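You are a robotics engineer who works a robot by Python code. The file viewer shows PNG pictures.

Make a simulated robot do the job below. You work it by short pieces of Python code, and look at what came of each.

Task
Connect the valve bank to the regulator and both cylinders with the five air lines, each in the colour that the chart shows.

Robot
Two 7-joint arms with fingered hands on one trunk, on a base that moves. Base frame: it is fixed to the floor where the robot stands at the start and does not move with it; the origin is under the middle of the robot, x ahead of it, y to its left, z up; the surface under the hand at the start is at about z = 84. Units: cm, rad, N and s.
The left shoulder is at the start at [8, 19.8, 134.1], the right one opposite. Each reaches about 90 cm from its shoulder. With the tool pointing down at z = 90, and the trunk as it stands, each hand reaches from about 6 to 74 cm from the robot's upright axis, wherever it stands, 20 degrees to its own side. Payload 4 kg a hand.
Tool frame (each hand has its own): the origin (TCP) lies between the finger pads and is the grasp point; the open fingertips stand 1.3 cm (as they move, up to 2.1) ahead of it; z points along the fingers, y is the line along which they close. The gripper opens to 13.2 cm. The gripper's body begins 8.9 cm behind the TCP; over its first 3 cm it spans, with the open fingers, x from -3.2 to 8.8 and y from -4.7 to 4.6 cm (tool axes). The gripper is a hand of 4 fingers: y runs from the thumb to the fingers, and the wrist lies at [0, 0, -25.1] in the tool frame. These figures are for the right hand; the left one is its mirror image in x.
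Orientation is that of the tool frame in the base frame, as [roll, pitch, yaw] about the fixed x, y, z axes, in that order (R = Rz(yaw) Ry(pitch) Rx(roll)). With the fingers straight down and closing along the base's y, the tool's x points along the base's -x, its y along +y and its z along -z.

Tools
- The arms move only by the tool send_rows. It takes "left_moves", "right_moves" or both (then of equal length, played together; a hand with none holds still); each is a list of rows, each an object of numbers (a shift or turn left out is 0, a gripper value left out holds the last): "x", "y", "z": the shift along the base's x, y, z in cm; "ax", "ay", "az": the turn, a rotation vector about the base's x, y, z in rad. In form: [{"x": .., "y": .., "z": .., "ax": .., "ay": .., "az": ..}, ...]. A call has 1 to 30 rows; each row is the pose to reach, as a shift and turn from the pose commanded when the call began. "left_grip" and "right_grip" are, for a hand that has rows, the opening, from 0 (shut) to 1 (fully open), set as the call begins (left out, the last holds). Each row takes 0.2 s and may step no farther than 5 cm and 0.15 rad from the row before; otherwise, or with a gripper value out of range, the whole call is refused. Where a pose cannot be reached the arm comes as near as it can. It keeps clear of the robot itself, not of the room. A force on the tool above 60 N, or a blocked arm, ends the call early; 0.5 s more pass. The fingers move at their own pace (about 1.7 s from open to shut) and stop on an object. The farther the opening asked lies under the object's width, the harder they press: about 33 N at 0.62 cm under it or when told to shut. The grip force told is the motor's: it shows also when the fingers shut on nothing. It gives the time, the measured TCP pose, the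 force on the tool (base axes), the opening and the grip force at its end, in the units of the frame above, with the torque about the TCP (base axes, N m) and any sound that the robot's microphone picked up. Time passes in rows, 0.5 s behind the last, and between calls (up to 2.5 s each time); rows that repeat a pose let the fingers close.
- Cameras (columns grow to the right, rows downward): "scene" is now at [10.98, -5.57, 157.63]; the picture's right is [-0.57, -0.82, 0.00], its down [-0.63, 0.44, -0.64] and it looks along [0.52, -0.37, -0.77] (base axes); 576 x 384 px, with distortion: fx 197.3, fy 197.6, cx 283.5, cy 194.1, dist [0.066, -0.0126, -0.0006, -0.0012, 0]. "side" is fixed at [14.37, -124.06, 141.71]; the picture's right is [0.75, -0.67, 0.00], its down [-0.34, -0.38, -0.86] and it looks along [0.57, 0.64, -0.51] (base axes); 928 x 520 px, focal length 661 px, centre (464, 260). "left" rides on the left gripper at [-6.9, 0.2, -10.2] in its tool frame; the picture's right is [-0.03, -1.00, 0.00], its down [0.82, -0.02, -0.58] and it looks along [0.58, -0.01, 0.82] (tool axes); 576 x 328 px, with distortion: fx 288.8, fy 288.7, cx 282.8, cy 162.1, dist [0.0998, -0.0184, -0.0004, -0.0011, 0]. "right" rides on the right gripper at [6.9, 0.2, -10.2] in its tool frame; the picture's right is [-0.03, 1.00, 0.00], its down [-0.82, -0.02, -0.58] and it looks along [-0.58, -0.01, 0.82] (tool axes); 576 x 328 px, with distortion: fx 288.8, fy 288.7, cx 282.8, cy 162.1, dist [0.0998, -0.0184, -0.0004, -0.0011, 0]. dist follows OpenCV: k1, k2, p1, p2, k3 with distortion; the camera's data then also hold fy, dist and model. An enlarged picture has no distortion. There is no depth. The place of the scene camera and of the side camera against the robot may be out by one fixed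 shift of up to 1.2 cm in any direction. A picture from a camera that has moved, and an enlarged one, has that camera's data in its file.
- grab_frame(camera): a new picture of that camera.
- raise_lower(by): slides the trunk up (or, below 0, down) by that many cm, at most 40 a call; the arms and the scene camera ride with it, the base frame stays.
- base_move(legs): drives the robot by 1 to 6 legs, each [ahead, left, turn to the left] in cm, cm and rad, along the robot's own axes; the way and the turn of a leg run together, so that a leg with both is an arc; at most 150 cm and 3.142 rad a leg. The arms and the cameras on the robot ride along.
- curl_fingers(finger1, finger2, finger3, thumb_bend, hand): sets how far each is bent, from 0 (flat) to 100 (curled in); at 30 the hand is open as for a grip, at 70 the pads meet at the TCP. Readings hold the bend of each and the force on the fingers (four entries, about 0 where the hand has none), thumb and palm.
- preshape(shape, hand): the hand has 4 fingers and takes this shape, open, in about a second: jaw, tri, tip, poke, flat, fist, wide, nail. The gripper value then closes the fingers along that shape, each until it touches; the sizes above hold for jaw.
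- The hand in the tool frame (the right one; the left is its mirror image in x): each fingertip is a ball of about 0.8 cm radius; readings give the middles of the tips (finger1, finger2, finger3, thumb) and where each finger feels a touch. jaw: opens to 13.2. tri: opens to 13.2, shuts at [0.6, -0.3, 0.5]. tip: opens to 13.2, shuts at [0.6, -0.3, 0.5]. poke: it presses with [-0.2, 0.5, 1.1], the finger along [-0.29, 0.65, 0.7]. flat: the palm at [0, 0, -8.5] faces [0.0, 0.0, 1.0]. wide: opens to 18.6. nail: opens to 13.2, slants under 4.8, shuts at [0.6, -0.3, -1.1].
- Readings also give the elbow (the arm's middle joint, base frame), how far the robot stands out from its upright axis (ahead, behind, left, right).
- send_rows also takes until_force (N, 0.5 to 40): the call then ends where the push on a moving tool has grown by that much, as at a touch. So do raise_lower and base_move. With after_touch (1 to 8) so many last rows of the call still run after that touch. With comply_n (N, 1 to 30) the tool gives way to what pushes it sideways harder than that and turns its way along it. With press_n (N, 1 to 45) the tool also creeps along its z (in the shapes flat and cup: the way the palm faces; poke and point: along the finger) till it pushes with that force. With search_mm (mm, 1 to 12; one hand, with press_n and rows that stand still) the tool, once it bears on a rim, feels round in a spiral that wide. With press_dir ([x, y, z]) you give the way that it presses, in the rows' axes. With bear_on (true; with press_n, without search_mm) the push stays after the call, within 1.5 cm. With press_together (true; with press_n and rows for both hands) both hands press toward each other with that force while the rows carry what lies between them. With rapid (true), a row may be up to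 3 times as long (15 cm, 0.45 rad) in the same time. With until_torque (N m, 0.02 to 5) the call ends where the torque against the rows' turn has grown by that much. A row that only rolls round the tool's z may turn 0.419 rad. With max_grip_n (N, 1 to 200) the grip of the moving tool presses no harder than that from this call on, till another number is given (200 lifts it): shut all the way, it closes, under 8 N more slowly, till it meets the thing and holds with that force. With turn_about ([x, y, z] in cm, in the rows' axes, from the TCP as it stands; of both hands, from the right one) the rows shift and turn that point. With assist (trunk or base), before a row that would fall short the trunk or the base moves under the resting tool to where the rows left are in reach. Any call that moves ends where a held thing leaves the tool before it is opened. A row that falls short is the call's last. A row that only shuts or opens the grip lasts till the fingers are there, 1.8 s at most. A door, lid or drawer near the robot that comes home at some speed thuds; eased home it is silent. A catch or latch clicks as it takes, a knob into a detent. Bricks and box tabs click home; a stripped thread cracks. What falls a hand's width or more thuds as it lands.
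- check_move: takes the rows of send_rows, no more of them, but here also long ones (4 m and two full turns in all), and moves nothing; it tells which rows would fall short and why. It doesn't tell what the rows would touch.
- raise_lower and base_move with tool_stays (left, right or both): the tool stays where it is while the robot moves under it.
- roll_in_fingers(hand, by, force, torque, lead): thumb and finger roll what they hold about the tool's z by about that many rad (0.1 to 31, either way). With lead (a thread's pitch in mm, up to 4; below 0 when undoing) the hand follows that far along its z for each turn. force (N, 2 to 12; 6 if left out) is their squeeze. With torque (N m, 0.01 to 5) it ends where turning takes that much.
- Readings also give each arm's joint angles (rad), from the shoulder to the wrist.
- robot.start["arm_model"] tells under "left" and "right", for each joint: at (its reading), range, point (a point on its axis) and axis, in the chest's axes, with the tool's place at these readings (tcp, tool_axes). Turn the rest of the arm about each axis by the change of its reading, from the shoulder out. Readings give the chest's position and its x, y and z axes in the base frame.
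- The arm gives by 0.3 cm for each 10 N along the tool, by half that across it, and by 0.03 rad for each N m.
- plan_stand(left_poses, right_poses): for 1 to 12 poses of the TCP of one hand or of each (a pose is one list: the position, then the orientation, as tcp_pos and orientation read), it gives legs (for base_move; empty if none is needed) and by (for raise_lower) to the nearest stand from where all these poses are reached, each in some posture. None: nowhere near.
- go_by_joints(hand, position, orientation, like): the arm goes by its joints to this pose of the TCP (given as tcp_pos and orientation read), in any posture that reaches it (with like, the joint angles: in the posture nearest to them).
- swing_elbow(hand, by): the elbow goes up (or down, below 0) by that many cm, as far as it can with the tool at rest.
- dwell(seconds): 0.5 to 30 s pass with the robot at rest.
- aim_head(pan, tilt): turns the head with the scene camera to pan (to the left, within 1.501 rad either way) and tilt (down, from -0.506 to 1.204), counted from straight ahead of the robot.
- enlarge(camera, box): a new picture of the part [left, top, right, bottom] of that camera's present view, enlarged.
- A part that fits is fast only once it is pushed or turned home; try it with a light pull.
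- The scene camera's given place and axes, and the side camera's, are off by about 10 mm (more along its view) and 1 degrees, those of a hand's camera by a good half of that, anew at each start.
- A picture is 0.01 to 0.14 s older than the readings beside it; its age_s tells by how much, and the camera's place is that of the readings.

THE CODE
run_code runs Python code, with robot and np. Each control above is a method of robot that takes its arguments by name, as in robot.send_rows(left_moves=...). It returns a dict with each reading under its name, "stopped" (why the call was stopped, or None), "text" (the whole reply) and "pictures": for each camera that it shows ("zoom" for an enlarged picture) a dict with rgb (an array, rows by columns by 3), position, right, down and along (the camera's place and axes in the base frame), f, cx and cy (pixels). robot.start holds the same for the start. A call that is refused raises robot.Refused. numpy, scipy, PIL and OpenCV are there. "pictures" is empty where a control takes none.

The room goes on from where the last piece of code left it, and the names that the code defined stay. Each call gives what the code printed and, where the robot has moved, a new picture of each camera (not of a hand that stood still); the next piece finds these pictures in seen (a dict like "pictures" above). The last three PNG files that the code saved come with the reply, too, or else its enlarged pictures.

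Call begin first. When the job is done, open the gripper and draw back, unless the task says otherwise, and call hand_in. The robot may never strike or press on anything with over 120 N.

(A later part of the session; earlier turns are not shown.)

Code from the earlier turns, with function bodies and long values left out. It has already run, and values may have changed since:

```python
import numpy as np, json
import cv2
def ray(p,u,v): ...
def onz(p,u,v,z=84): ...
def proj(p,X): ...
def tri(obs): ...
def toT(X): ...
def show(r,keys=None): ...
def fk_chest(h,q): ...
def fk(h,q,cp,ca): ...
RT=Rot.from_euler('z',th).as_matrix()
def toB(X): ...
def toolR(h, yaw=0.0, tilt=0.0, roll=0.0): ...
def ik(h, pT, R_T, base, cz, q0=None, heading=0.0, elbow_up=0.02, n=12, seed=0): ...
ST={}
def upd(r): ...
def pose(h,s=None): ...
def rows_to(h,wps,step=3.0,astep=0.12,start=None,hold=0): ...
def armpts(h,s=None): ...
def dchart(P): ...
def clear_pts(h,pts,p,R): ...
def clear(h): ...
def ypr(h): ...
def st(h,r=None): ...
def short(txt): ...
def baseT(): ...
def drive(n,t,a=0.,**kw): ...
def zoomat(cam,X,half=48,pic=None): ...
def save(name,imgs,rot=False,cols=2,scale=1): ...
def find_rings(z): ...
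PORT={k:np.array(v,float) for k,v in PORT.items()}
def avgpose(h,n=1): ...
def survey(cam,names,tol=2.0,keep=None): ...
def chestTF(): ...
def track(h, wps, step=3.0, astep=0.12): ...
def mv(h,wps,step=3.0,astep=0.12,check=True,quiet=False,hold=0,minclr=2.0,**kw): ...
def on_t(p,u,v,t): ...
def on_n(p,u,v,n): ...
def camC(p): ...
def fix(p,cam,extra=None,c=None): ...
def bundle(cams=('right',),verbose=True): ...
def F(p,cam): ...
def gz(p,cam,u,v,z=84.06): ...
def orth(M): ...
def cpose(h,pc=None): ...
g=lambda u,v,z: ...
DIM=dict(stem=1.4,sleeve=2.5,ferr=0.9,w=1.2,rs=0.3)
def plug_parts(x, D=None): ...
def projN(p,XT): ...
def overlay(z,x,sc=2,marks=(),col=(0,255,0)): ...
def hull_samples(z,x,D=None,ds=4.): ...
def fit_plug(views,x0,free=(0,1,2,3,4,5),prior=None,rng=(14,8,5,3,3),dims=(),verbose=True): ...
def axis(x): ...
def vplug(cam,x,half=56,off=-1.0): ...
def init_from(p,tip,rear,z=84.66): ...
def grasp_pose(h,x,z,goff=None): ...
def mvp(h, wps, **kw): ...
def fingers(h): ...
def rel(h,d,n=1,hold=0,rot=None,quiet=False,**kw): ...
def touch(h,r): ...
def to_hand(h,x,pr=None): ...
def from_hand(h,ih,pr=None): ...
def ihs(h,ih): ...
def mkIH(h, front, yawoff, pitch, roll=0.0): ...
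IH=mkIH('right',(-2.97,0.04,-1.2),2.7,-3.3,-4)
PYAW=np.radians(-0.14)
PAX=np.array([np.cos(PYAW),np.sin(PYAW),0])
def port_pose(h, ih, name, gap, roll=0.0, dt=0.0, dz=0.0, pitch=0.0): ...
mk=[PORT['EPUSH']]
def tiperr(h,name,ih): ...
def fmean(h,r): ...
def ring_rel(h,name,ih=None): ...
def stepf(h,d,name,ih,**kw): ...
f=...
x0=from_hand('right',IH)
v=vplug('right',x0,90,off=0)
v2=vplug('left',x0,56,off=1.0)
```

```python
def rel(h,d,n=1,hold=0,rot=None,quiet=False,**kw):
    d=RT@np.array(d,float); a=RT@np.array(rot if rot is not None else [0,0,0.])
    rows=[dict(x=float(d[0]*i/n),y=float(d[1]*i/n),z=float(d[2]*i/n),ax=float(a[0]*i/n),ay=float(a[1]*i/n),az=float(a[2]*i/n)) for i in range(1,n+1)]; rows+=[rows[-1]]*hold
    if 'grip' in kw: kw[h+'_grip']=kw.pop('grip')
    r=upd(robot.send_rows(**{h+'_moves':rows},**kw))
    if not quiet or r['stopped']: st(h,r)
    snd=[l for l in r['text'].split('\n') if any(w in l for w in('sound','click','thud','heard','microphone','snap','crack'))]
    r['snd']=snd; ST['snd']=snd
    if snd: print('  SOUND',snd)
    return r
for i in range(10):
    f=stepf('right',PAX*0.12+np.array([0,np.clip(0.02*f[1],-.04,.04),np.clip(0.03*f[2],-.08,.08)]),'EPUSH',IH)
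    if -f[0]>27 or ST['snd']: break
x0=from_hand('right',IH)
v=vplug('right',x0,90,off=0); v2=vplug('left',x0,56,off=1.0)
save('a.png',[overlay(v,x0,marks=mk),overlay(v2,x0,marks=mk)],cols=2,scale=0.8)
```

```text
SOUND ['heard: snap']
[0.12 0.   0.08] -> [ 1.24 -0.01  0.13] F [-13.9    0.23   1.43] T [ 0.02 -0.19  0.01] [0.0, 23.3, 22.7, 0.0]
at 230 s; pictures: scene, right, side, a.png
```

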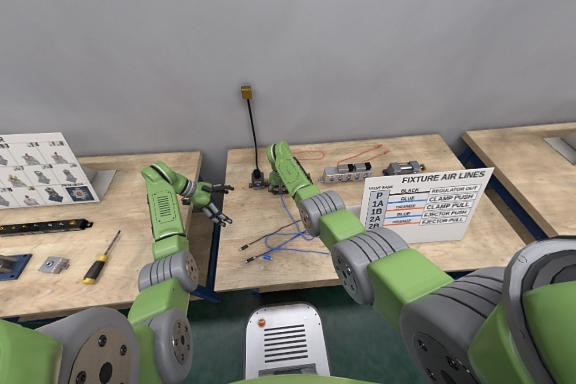

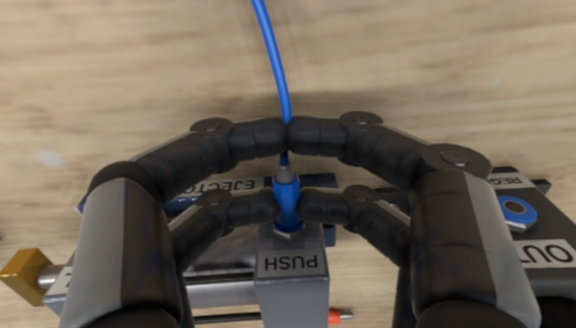

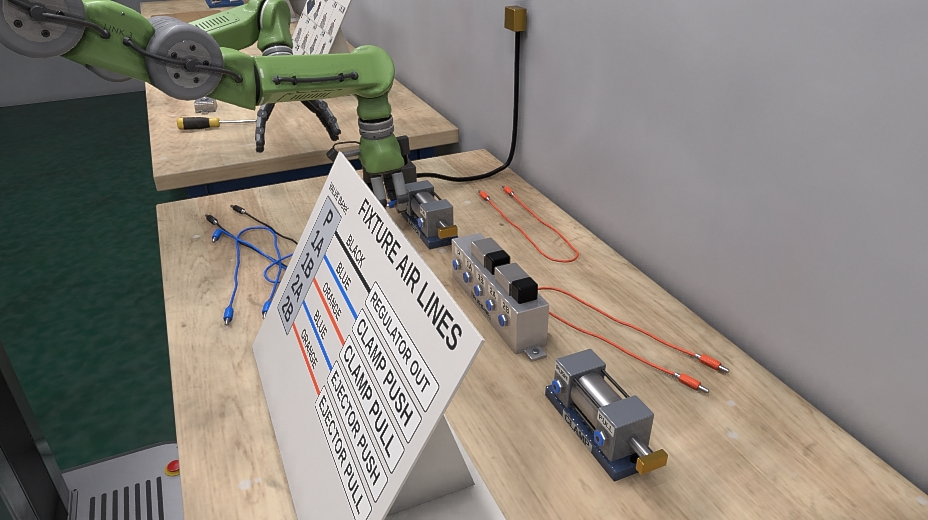

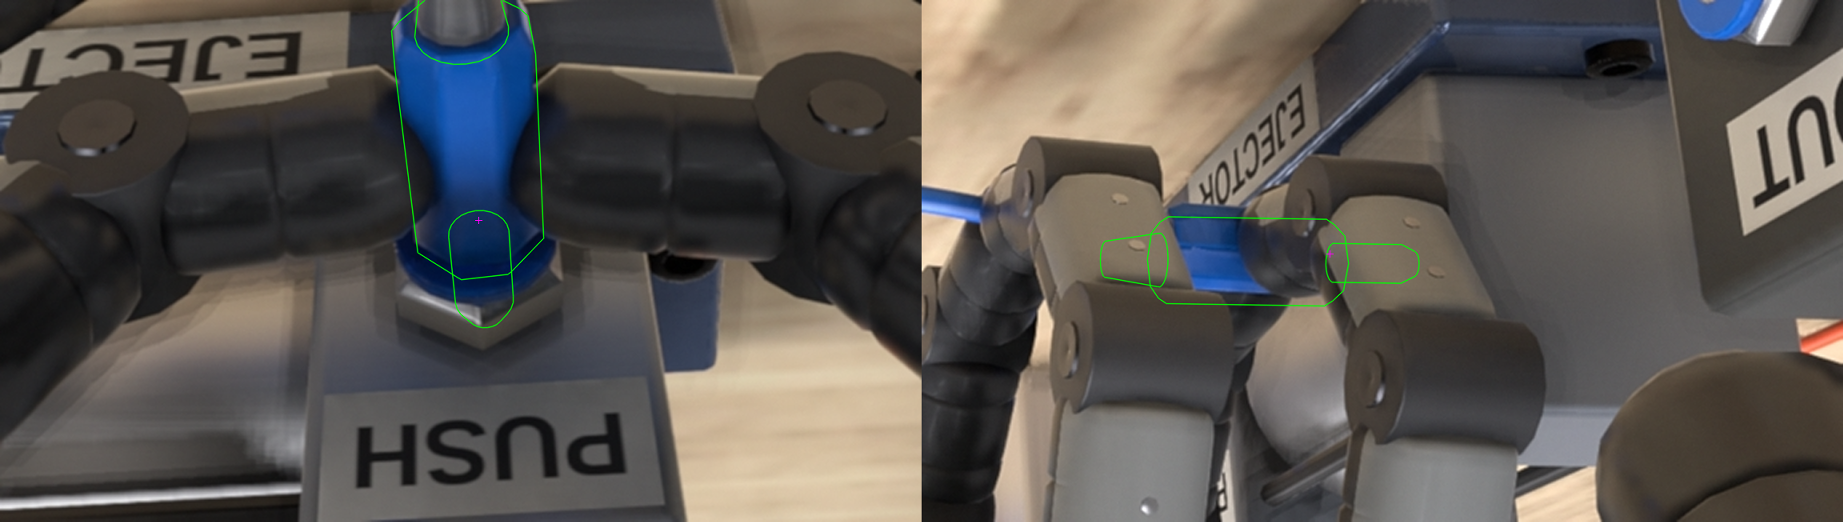

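```python
f=stepf('right',PAX*0.2,'EPUSH',IH)
for i in range(14):
    f=stepf('right',-PAX*0.15+np.array([0,np.clip(0.02*f[1],-.04,.04),np.clip(0.03*f[2],-.08,.08)]),'EPUSH',IH)
    if f[0]>4: break
f=stepf('right',PAX*0.045*f[0],'EPUSH',IH)
r=rel('right',(0,0,0),hold=4,grip=0.2); fingers('right')
x0=np.r_[PORT['EPUSH'],PYAW,0,0]
v=vplug('right',x0,90,off=-1)
r=rel('right',(-0.3,0,3),n=4,until_force=5)
r=rel('right',(-3,0,4),n=3)
v3=vplug('side',x0,77,off=-1); v2=vplug('left',x0,56,off=-1.0)
save('a.png',[overlay(v,x0),overlay(v2,x0),overlay(v3,None,sc=1)],cols=2,scale=0.8)
```

```text
[ 0.2 -0.   0. ] -> [ 1.26 -0.01  0.12] F [-16.24   0.62   2.02] T [ 0.02 -0.22 -0.03] [0.0, 23.2, 23.0, 0.1]
[-0.15  0.01  0.06] -> [ 1.24 -0.01  0.16] F [-13.41   0.68  -0.14] T [-0.02 -0.12 -0.02] [0.0, 23.0, 22.5, 0.0]
[-0.15  0.01 -0.  ] -> [1.27 0.03 0.22] F [-10.68   0.35  -0.01] T [-0.01 -0.03 -0.01] [0.1, 22.9, 22.3, 0.0]
[-0.15  0.01 -0.  ] -> [1.25 0.03 0.24] F [-7.95  0.33 -0.5 ] T [ 0.01 -0.05  0.03] [0.0, 22.6, 21.9, 0.0]
[-0.15  0.01 -0.01] -> [1.24 0.02 0.26] F [-5.07  0.56 -1.08] T [-0.01 -0.04 -0.02] [0.0, 22.4, 21.6, 0.0]
[-0.15  0.01 -0.03] -> [1.04 0.09 0.29] F [-2.02 -1.01 -1.98] T [ 0.02  0.02 -0.01] [0.0, 21.5, 21.8, 0.0]
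[-0.15 -0.02 -0.06] -> [1.   0.09 0.31] F [ 1.25 -0.48 -0.99] T [ 0.01  0.13 -0.01] [0.0, 21.1, 21.2, 0.1]
[-0.15 -0.01 -0.03] -> [1.18 0.06 0.19] F [ 6.86 -0.46 -1.35] T [0.03 0.14 0.01] [0.1, 21.3, 21.1, 0.0]
[ 0.31 -0.    0.  ] -> [1.21 0.06 0.19] F [ 1.4   0.15 -1.97] T [0.   0.09 0.04] [0.0, 21.5, 20.9, 0.0]
right: p[83.42 -7.9  86.88] ypr[-2.78  3.27  0.15] F[-0.38  0.51  0.6 ] w2.69 gf0.0 q[-0.29  0.69  0.16  0.62  2.61  1.7   1.4 ] clr{'upper': 19.5, 'fore': 17.9, 'hand': 24.7, 'cam': 27.4, 'tips': 24.3} 
  tips [[1.86, 2.08, -1.01], [-1.84, 2.02, -1.1], [-1.8, -2.03, -1.09], [1.79, -2.09, -1.12]] ff [0.0, 0.0, 0.0, 0.1, 0.1, 0.1] bend [67.0, 67.0, 67.0, 52.0]
right: p[83.29 -8.04 89.93] ypr[-2.78  3.38  0.15] F[-0.86 -0.59  0.4 ] w2.69 gf0.0 q[-0.29  0.61  0.27  0.7   2.54  1.85  1.33] clr{'upper': 19.7, 'fore': 18.2, 'hand': 24.5, 'cam': 26.7, 'tips': 24.6} 
right: p[80.19 -8.12 94.12] ypr[-2.89  3.38  0.15] F[-0.22 -0.28  0.2 ] w2.69 gf0.1 q[-0.3   0.4   0.49  0.88  2.4   2.11  1.2 ] clr{'upper': 20.7, 'fore': 18.8, 'hand': 23.3, 'cam': 25.3, 'tips': 24.9}
at 244 s; pictures: scene, right, side, a.png
```

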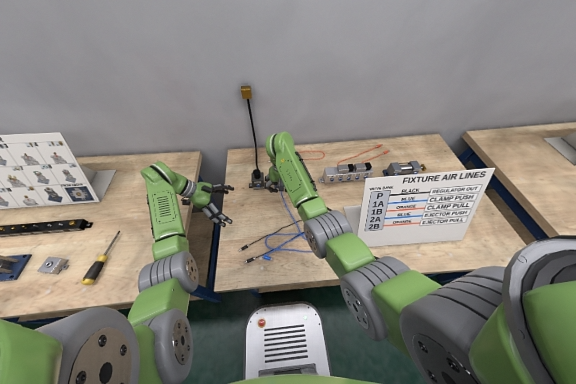

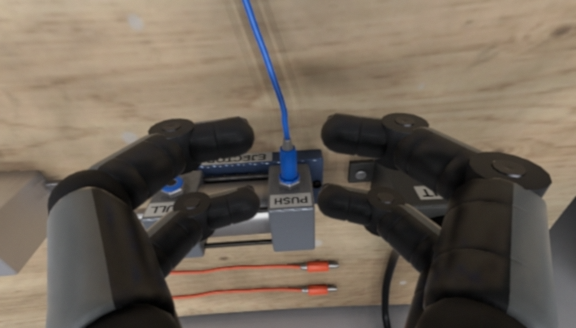

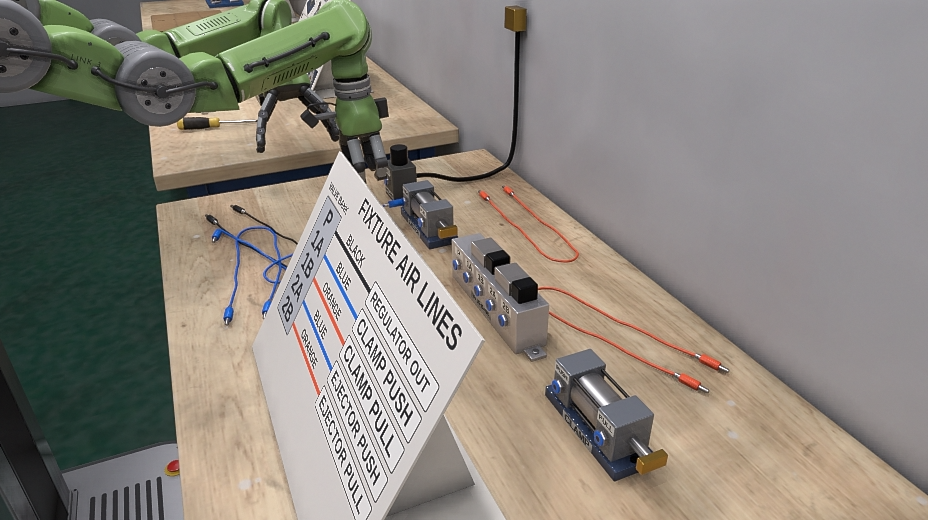

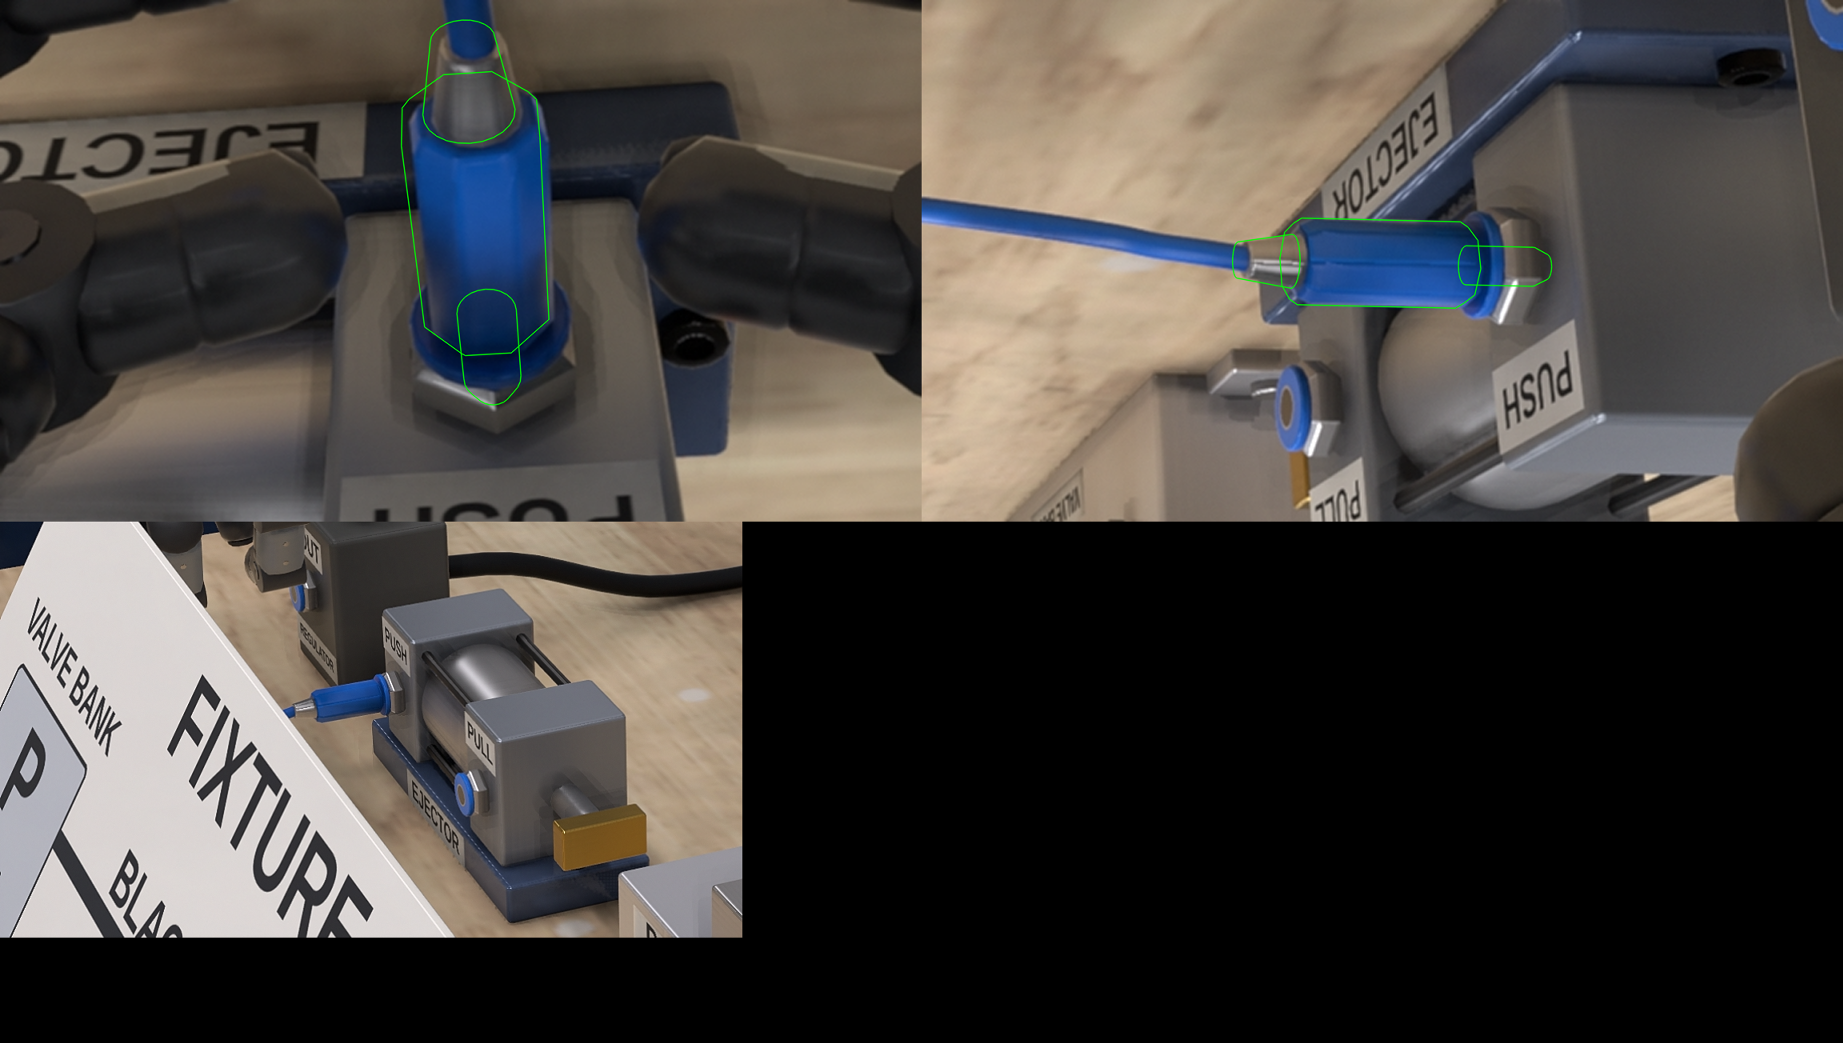

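```python
r=mv('left',[((68,22,101),toolR('left',-0.6,0.1))])
r=mv('right',[((84,-24,101),toolR('right',0,0.35))],grip=0.9)
sdp=robot.grab_frame(camera='side')['pictures']['side']
for n_,(u,v) in dict(o1a_tip=(479,191),o1a_rear=(489,201),o1b_tip=(503,186),o1b_rear=(513,195),o1apex=(573,260),o2a_tip=(708,391),o2a_rear=(675,374),o2b_tip=(728,371),o2b_rear=(695,355),o2a_mid=(552,315),o2b_mid=(548,289),wall1=(483,149),wall2=(927,490)).items(): print(n_,gz(sdp,'side',u,v,84.6 if 'tip' in n_ or 'rear' in n_ else 84.2))
for n_,(u,v,t_) in dict(knobtop=(399,146,2.4),bankTop=(523,279,-48),cyltop=(641,414,-72)).items(): print(n_,on_t(F(sdp,'side'),u,v,t_))
a=zoomat('scene',(100,-30,84),80); save('a.png',[a],scale=2)
```

```text
left: p[ 68.15  22.02 101.07] ypr[-34.37   5.84  -0.15] F[0.04 0.85 0.6 ] w13.1 gf0.1 q[ 0.21 -0.27  1.05  1.3   2.09  2.68 -0.34] clr{'upper': 54.1, 'fore': 54.0, 'hand': 52.1, 'cam': 59.8, 'tips': 52.6} 
right: p[ 84.17 -23.87 100.78] ypr[-0.25 20.28  0.03] F[-0.1  -0.66  0.3 ] w11.79 gf0.1 q[-0.    0.16  0.66  1.19  2.46  2.03  0.9 ] clr{'upper': 18.8, 'fore': 10.7, 'hand': 9.9, 'cam': 9.7, 'tips': 12.0} 
o1a_tip [104.81  -2.67  84.6 ]
o1a_rear [104.64  -7.69  84.6 ]
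o1b_tip [110.38  -2.46  84.6 ]
o1b_rear [110.25  -7.15  84.6 ]
o1apex [107.99 -33.27  84.2 ]
o2a_tip [105.87 -68.29  84.6 ]
o2a_rear [104.2 -64.   84.6]
o2b_tip [110.94 -66.34  84.6 ]
o2b_rear [109.23 -61.98  84.6 ]
o2a_mid [ 96.61 -45.63  84.2 ]
o2b_mid [ 99.62 -39.3   84.2 ]
wall1 [115.96  18.87  84.2 ]
wall2 [116.83 -89.61  84.2 ]
knobtop [89.96  2.4  94.78]
bankTop [ 89.96 -48.    93.61]
cyltop [ 91.98 -72.    89.38]
at 248 s; pictures: scene, right, left, side, a.png
```

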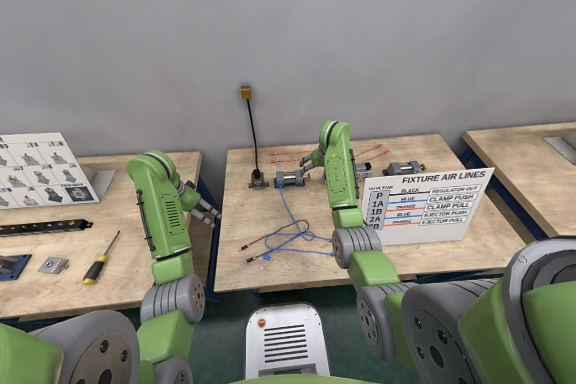

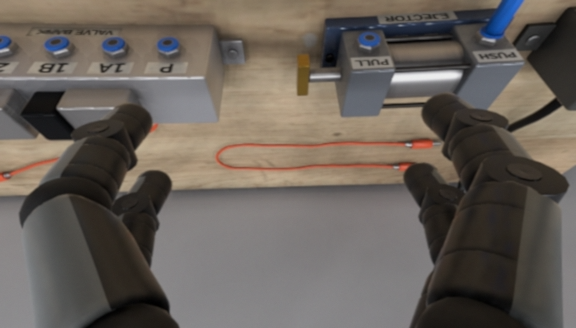

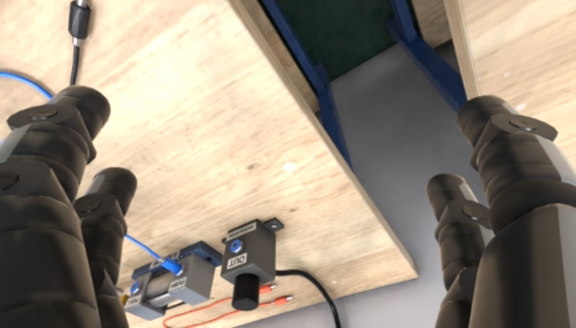

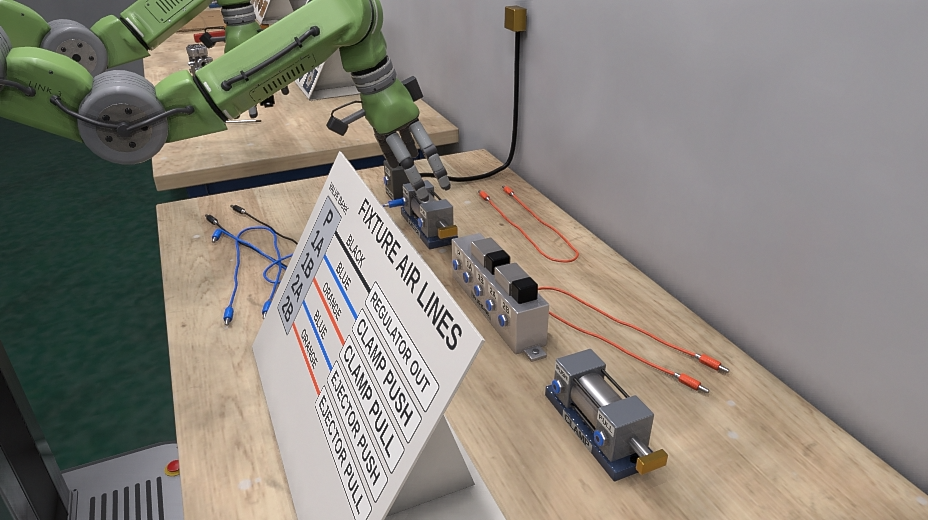

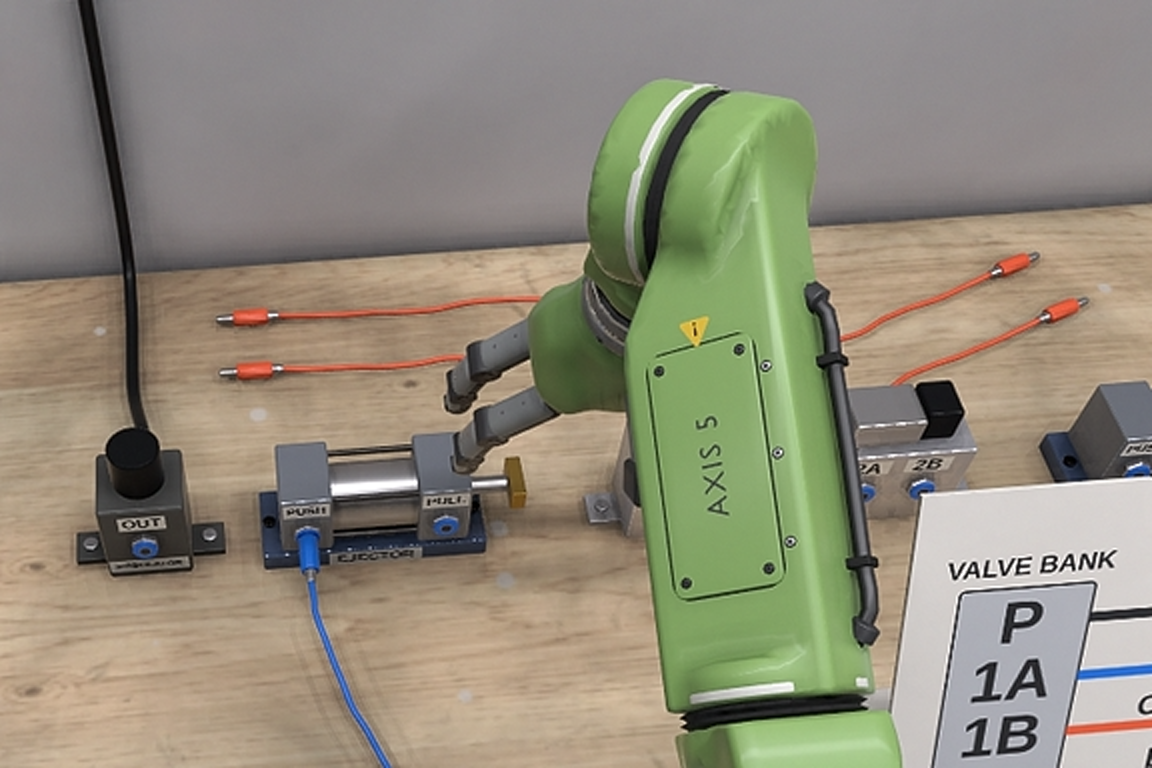

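```python
r=mv('right',[((70,-20,101),toolR('right',0,0.1)),((56,-21,100),toolR('right',0,0))])
r=mv('left',[((58,18,101),toolR('left',-np.pi/2,0)),((50,14,100),toolR('left',-np.pi,-0.0))])
ims=[]
for pan,tilt in ((1.45,0.7),(-1.45,0.7),(0,1.2)):
    upd(robot.aim_head(pan=pan,tilt=tilt)); ims.append(robot.grab_frame(camera='scene')['pictures']['scene'])
save('a.png',ims[:2])
zb=zoomat('scene',(38,-4,22),80); save('b.png',[zb],scale=2)
```

```text
right: p[ 55.88 -21.03 100.26] ypr[-0.02  0.11 -0.03] F[-0.57 -0.19  0.7 ] w11.79 gf0.0 q[-0.11 -0.8   1.22  1.57  2.04  2.64  0.59] clr{'upper': 35.3, 'fore': 19.1, 'hand': 12.2, 'cam': 20.6, 'tips': 11.0} 
left: p[ 49.9   14.17 100.03] ypr[-179.68    0.11    0.03] F[-0.13 -0.57 -0.2 ] w13.1 gf0.1 q[-0.06 -1.15  1.37  1.7   2.17  2.49 -2.49] clr{'upper': 62.9, 'fore': 49.6, 'hand': 46.2, 'cam': 47.8, 'tips': 46.1}
at 263 s; pictures: scene, right, left, side, a.png, b.png
```

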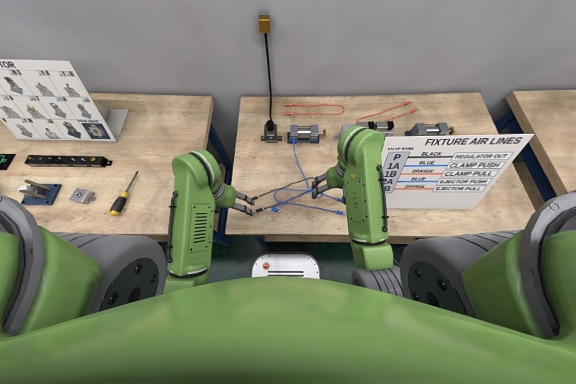

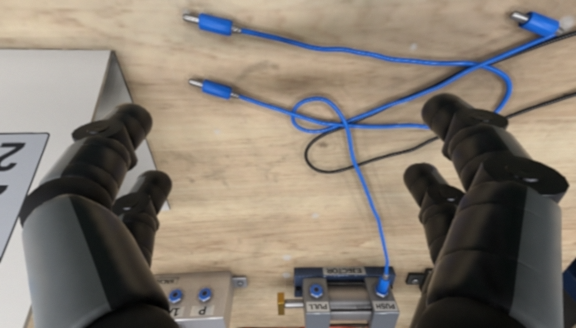

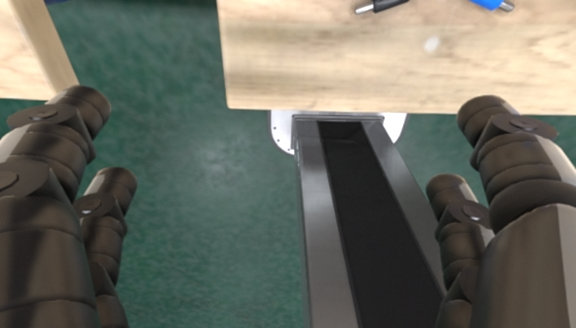

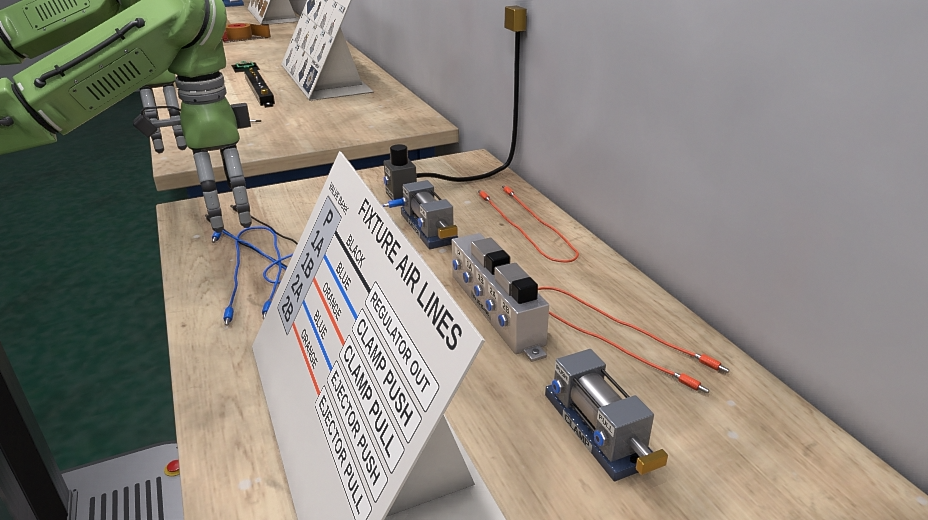

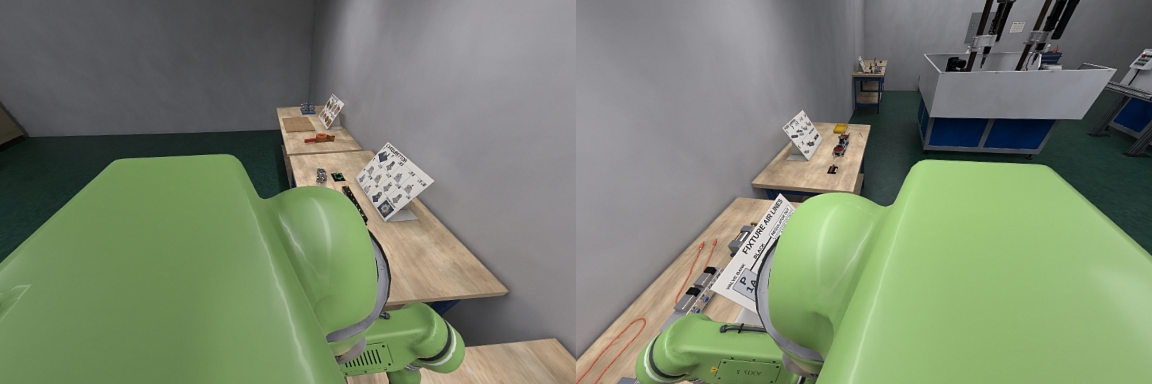

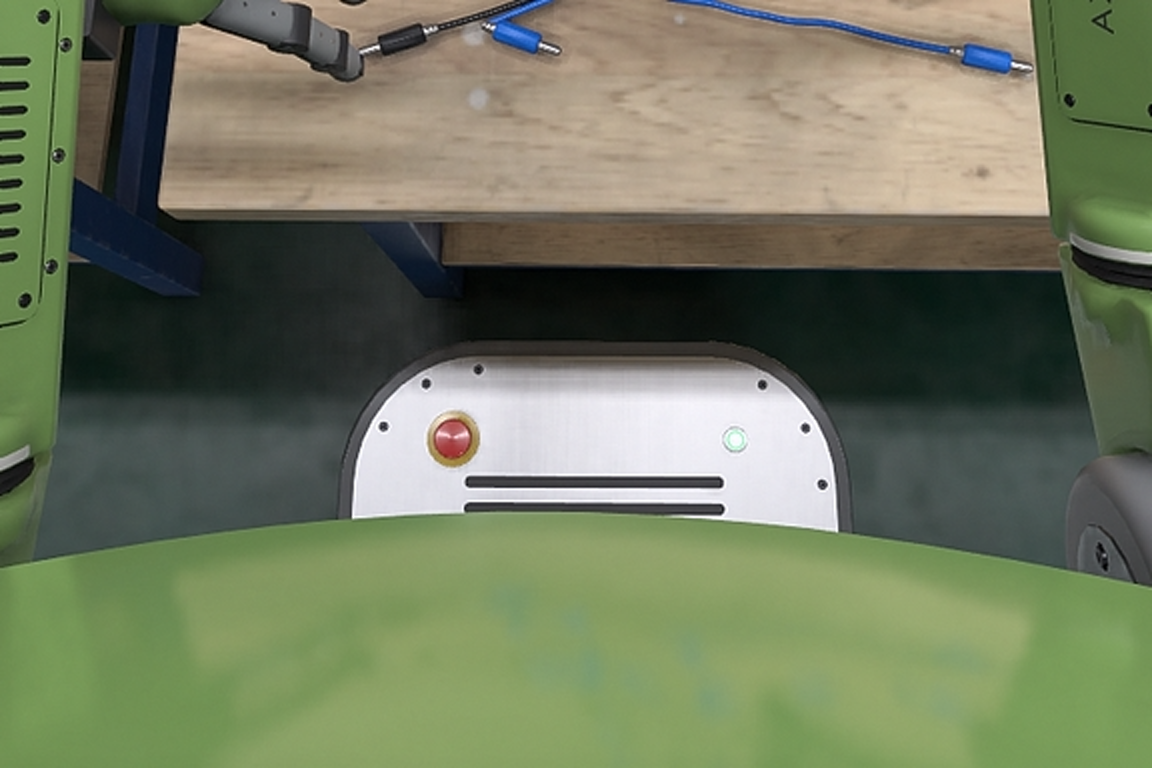

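```python
for z_ in (25,30,35): print(z_,[toT(onz(zb,u/2,v/2,z_))[:2]-baseT()[:2] for u,v in ((600,341),(338,510),(853,525))], toT(onz(zb,600,267/2,22)))
upd(robot.aim_head(pan=-0.1,tilt=1.0))
r=mv('left',[((54,26,98),toolR('left',-np.pi/2,0)),((56,30,98),toolR('left',0,0))])
r=mv('right',[((56,-8,97),toolR('right',np.radians(100))),((54,0,95),toolR('right',np.radians(200)))])
r=mv('right',[((53.5,1,93),toolR('right',np.radians(245)))])
```

```text
25 [array([21.4 , -2.18]), array([ 6.97, 20.92]), array([  5.9 , -24.36])] [ 49.36 -63.62  22.  ]
30 [array([20.96, -2.11]), array([ 7.06, 20.15]), array([  6.03, -23.48])] [ 49.36 -63.62  22.  ]
35 [array([20.51, -2.04]), array([ 7.15, 19.37]), array([  6.16, -22.59])] [ 49.36 -63.62  22.  ]
NOT MOVED: left hand would fall short: row 5, 6, 7, 8, 9, 10, 11, 12, 13, 14, 15, 16, 17, 18, 19, 20, 21, 22, 23, 24, 25, 26, 27, 28 (row 5: the arm would meet the robot's body; short by 0.5 cm and 0.07 rad; another posture of the arm reaches the last pose; with assist the robot looks for a place from which the rows are in reach)
NOT MOVED: right hand would fall short: row 27, 28, 29, 30 (row 27: joint 6, 7 at its end (1 is at the shoulder); short by 0.2 cm and 1.117 rad; another posture of the arm reaches the last pose; with assist the robot looks for a place from which the rows are in reach)
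NOT MOVED: right hand would fall short: row 17 (row 17: joint 6, 7 at its end (1 is at the shoulder); short by 0.6 cm and 0.052 rad; another posture of the arm reaches the last pose; with assist the robot looks for a place from which the rows are in reach)
at 264 s; pictures: scene, side
```

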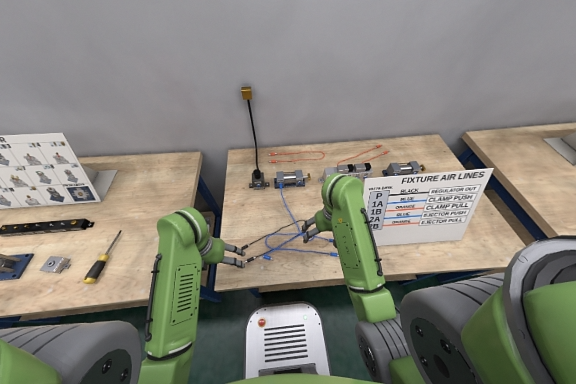

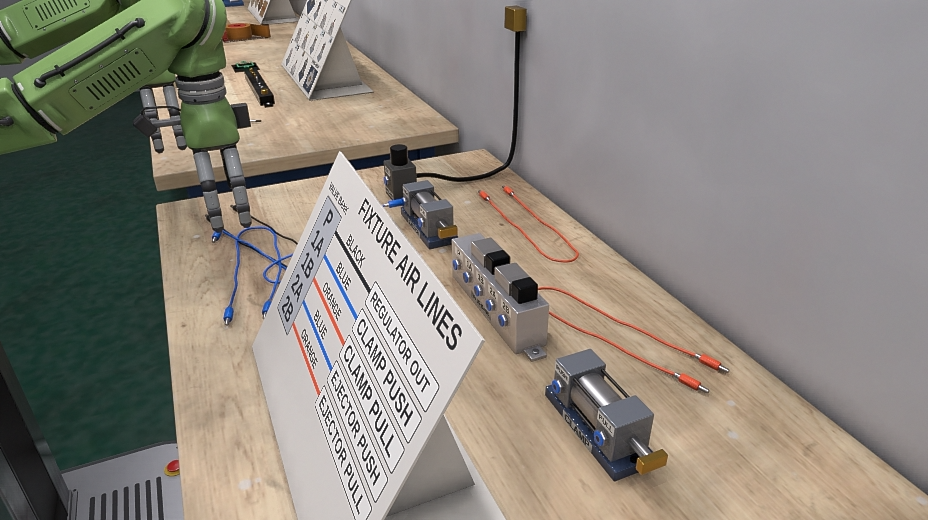

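```python
_mv=mv
class NoGo(Exception): pass
def mv(h,wps,**kw):
    r=_mv(h,wps,**kw)
    if r is None: raise NoGo()
    return r
r=mv('left',[((62,18,99),toolR('left',np.radians(-170)))])
r=mv('left',[((64,30,99),toolR('left',np.radians(-60)))])
r=mv('right',[((56,-8,97),toolR('right',np.radians(110)))])
r=mv('right',[((54,1,93),toolR('right',np.radians(240)))])
```

```text
left: p[62.16 17.88 99.06] ypr[-170.28    0.17    0.03] F[0.1  0.03 0.8 ] w13.1 gf0.0 q[ 0.07 -0.64  1.37  1.19  2.16  2.5  -2.46] clr{'upper': 55.9, 'fore': 50.3, 'hand': 47.6, 'cam': 51.7, 'tips': 48.4} 
left: p[64.05 30.14 98.85] ypr[-60.09  -0.34  -0.21] F[-0.44 -0.25  0.6 ] w13.1 gf0.0 q[ 0.39 -0.29  1.03  1.25  2.04  2.64 -0.97] clr{'upper': 56.0, 'fore': 57.0, 'hand': 59.7, 'cam': 69.5, 'tips': 60.6} 
right: p[55.87 -8.02 97.08] ypr[110.17  -0.23   0.49] F[-0.22  0.67  0.7 ] w11.79 gf0.0 q[-0.53 -0.75  1.4   1.18  2.28  2.33 -0.67] clr{'upper': 33.8, 'fore': 27.1, 'hand': 23.1, 'cam': 19.0, 'tips': 23.0} 
right: p[54.06  1.07 92.84] ypr[-119.94    0.52   -0.21] F[-0.07 -0.76 -0.2 ] w11.79 gf0.0 q[-0.78 -0.61  1.46  0.82  2.45  2.06 -2.53] clr{'upper': 33.2, 'fore': 31.8, 'hand': 31.7, 'cam': 40.6, 'tips': 31.9}
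at 278 s; pictures: scene, right, left, side
```

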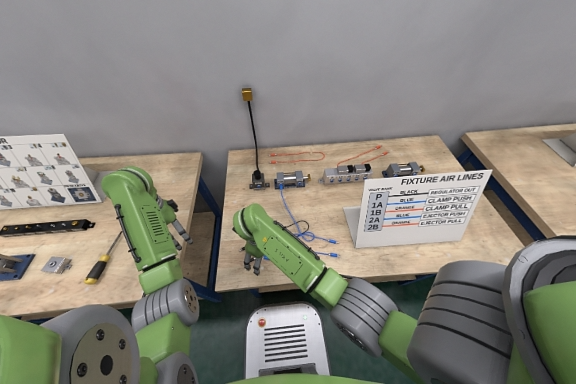

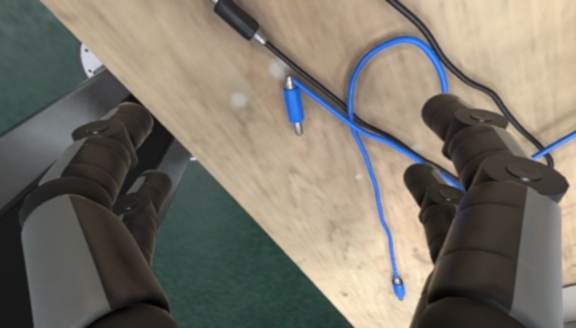

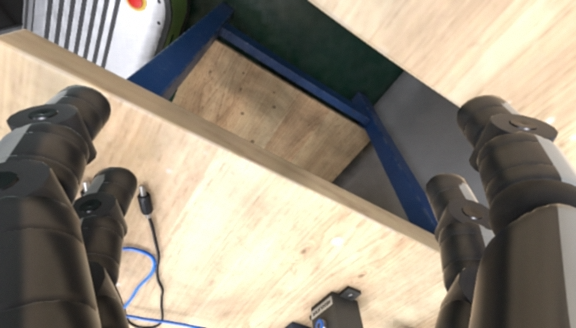

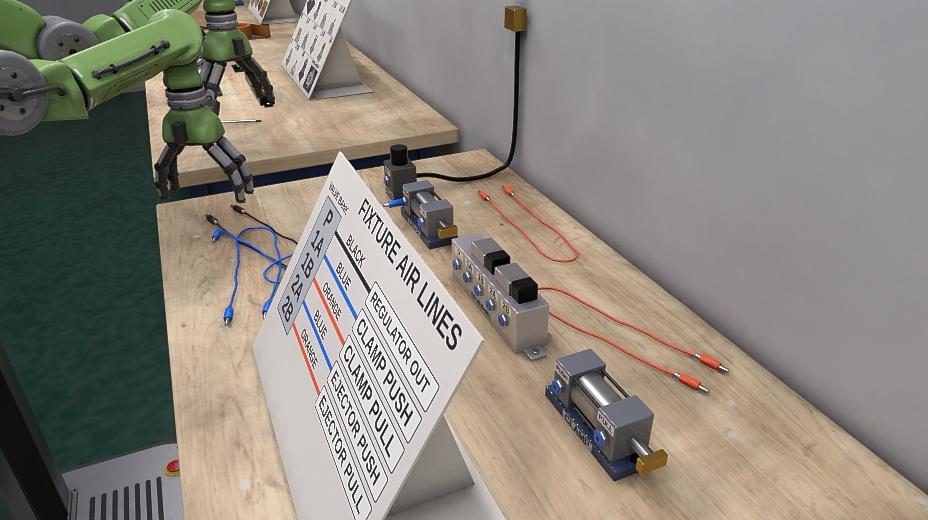

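```python
pc=F(robot.grab_frame(camera='right')['pictures']['right'],'right')
xb=init_from(pc,(299,134),(289,77))
v=vplug('right',xb,110,off=-1.5); xb=fit_plug([v],xb,free=(0,1,3),rng=(14,8,5,3,3))
def foot(h,x,z=84.3,open_=2.4,goff=None):
    p,R=grasp_pose(h,x,z,goff); out=[]
    for sx in (-1,1):
        for sy in (-1,1):
            out.append(np.array([p+R@np.array([sx*1.8+a,sy*b,0]) for a,b in ((-.8,open_/2),(.8,open_/2),(.8,open_/2+3.8),(-.8,open_/2+3.8))]))
    return out
def draw_foot(im,z,polys,sc=2):
    for P in polys: cv2.polylines(im,[np.round((projN(z,P)+.5)*sc-.5).astype(np.int32)],True,(255,255,0),1,cv2.LINE_AA)
    return im
save('a.png',[draw_foot(overlay(v,xb),v,foot('right',xb))])
```

```text
len 4.53
fit [53.72 -1.45 84.66] [-109.92    0.      0.  ] n 92 med 0.2 {}
at 278 s; pictures: a.png
```

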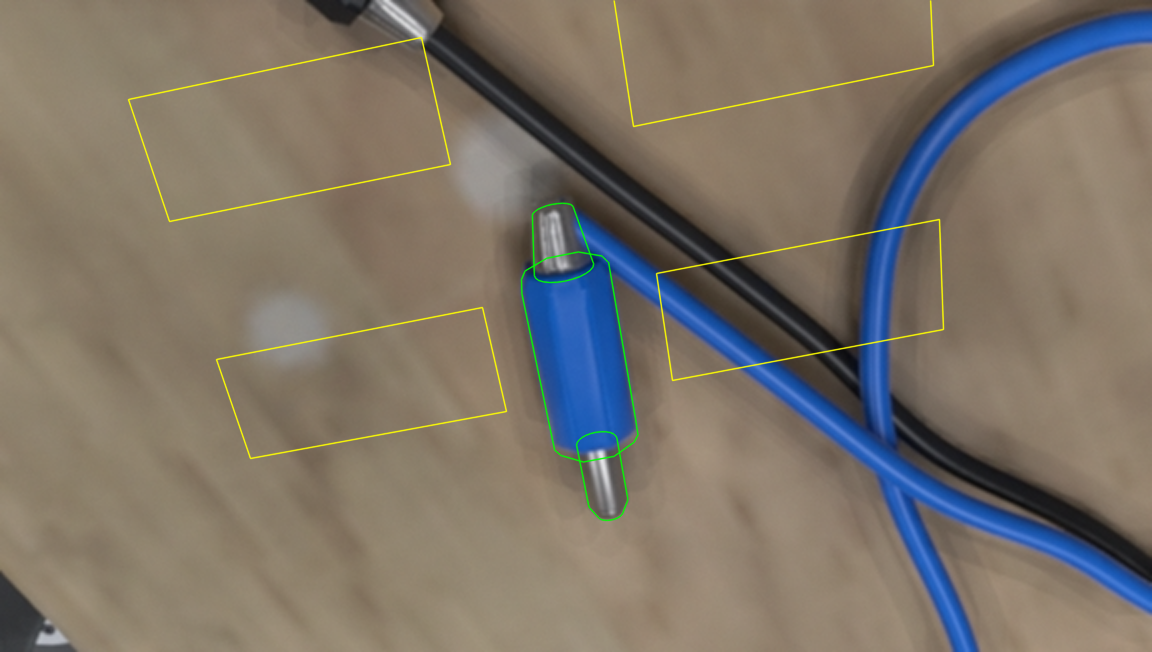

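```python
r=upd(robot.preshape(shape='jaw',hand='right'))
gp=lambda z: grasp_pose('right',xb,z,goff=-2.7)
r=mvp('right',[gp(88)],grip=0.16,hold=7,max_grip_n=6); fingers('right')
v=vplug('right',xb,90,off=-1.5); xb=fit_plug([v],xb,free=(0,1,3),rng=(14,8,5,3,3))
r=mvp('right',[gp(86.3)],hold=2)
r=rel('right',(0,0,-1.3),n=9,until_force=2.5); fingers('right'); print(cpose('right')[0])
vw=F(robot.enlarge(camera='right',box=[144,40,432,204])['pictures']['zoom'],'right')
save('a.png',[overlay(vw,xb)],cols=1)
```

```text
right: p[53.43 -2.44 87.99] ypr[-110.2    -0.      0.21] F[ 0.04  0.54 -0.3 ] w2.27 gf0.1 q[-0.72 -0.71  1.38  0.88  2.54  1.88 -2.67] clr{'upper': 33.5, 'fore': 29.4, 'hand': 27.9, 'cam': 37.6, 'tips': 28.2} 
  tips [[1.79, 1.57, 0.48], [-1.77, 1.51, 0.37], [-1.78, -1.55, 0.49], [1.76, -2.02, 0.57]] ff [0.0, 0.0, 0.0, 0.0, 0.0, 0.0] bend [66.0, 66.0, 65.0, 62.0]
fit [53.72 -1.53 84.66] [-109.75    0.      0.  ] n 130 med 0.48 {}
right: p[53.27 -2.49 86.28] ypr[-109.63   -0.17   -0.09] F[0.16 0.79 0.8 ] w1.96 gf0.1 q[-0.72 -0.68  1.33  0.86  2.57  1.83 -2.65] clr{'upper': 33.1, 'fore': 29.0, 'hand': 27.6, 'cam': 37.4, 'tips': 28.1} 
right: p[53.37 -2.45 85.66] ypr[-109.63   -0.17   -0.09] F[ 0.22 -0.03  0.8 ] w1.99 gf0.1 q[-0.71 -0.67  1.31  0.86  2.58  1.81 -2.65] clr{'upper': 33.0, 'fore': 28.8, 'hand': 27.6, 'cam': 37.4, 'tips': 28.1} STOP stopped in row 7 (right hand): the force on the tool changed by as much as was asked; the commanded pose now lies on the row's line, as far along as the tool got
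  tips [[1.81, 1.79, 0.48], [-1.84, 1.82, 0.48], [-1.79, -1.76, 0.55], [1.85, -1.81, 0.62]] ff [0.0, 0.0, 0.0, 0.0, 0.0, 0.0] bend [64.0, 64.0, 64.0, 64.0]
[53.21 -2.27 85.5 ]
at 284 s; pictures: scene, right, side, a.png
```

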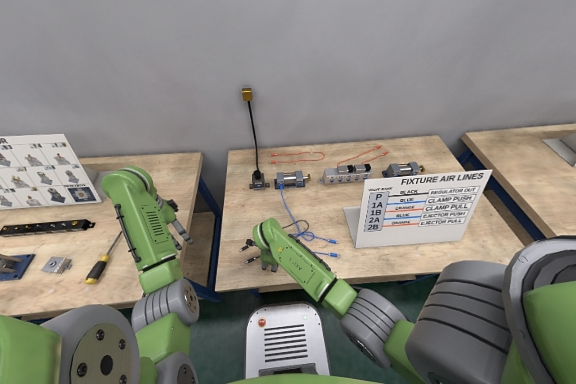

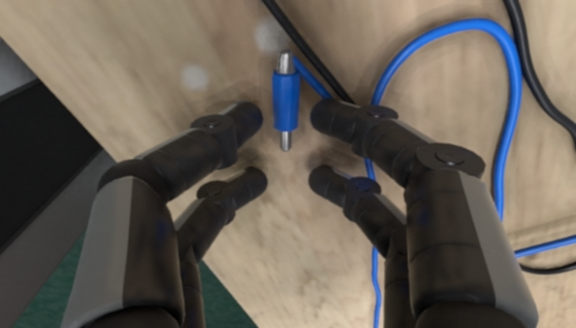

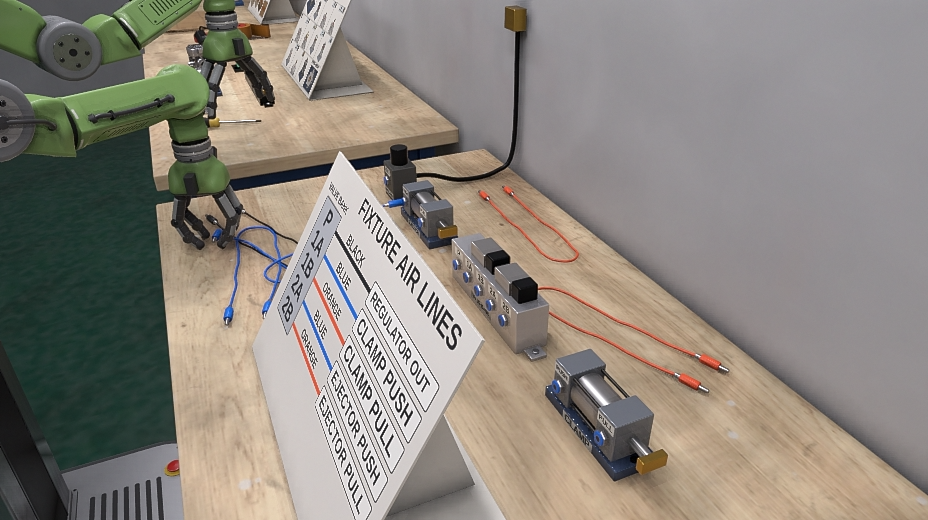

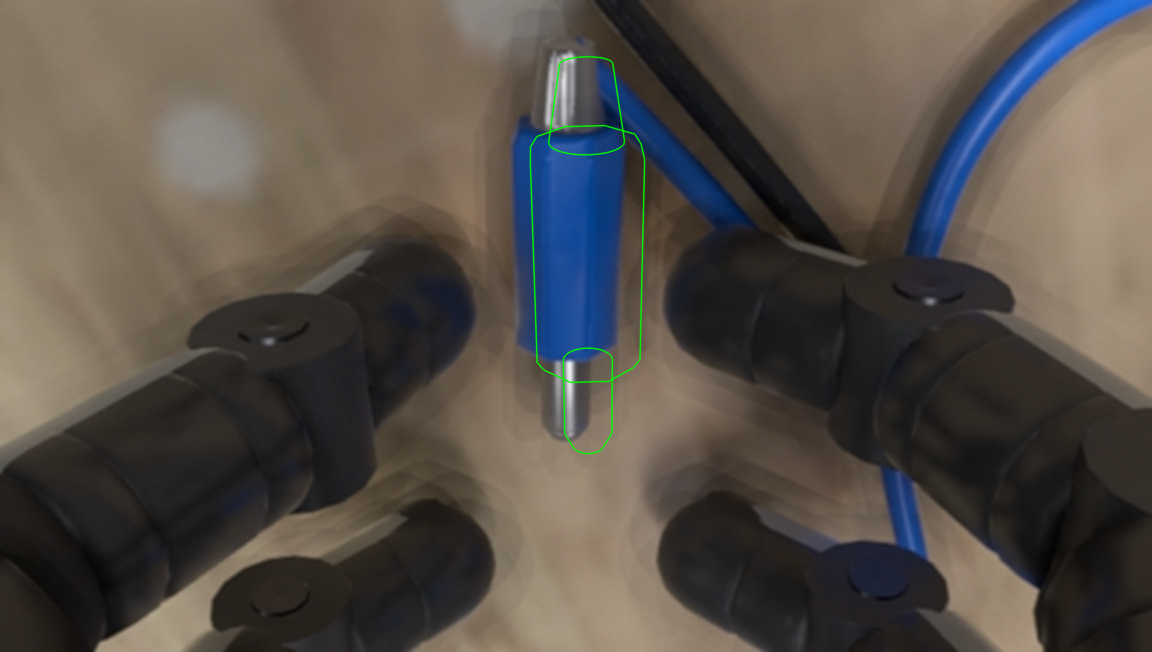

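```python
r=rel('right',(0,0,0),hold=8,grip=0.0,max_grip_n=6,press_n=3); fingers('right'); touch('right',r)
r=rel('right',(0,0,2),n=5,hold=1); fingers('right'); touch('right',r)
vw=F(robot.enlarge(camera='right',box=[144,20,432,184])['pictures']['zoom'],'right')
save('a.png',[overlay(vw,None)],cols=1)
```

```text
right: p[53.33 -2.41 85.65] ypr[-109.63   -0.29   -0.09] F[-0.5   0.57  2.7 ] w0.15 gf5.3 q[-0.71 -0.67  1.31  0.86  2.58  1.8  -2.65] clr{'upper': 33.0, 'fore': 28.8, 'hand': 27.6, 'cam': 37.4, 'tips': 28.2} 
  tips [[1.8, 1.24, 0.46], [-1.8, 0.68, 0.59], [-1.84, -0.52, 0.55], [1.91, -0.96, 0.47]] ff [4.3, 0.0, 0.0, 0.0, 4.1, 0.0] bend [67.0, 71.0, 71.0, 68.0]
   ['right_touch: [[1.79, 0.66, 0.77], -, -, [1.97, -0.5, 0.83]]']
right: p[53.35 -2.5  86.61] ypr[-109.63   -0.17   -0.21] F[-0.66  0.1  -0.1 ] w0.06 gf6.1 q[-0.71 -0.68  1.33  0.87  2.57  1.84 -2.66] clr{'upper': 33.2, 'fore': 29.0, 'hand': 27.6, 'cam': 37.4, 'tips': 28.1} STOP stopped in row 5 (right hand): the held thing left the tool; the commanded pose is now the measured one
  tips [[1.8, 0.72, 0.32], [-1.8, 0.68, 0.59], [-1.84, -0.52, 0.55], [1.85, -0.58, 0.33]] ff [0.1, 0.0, 0.1, 0.0, 0.0, 0.0] bend [71.0, 71.0, 71.0, 71.0]
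   []
at 288 s; pictures: scene, right, side, a.png
```

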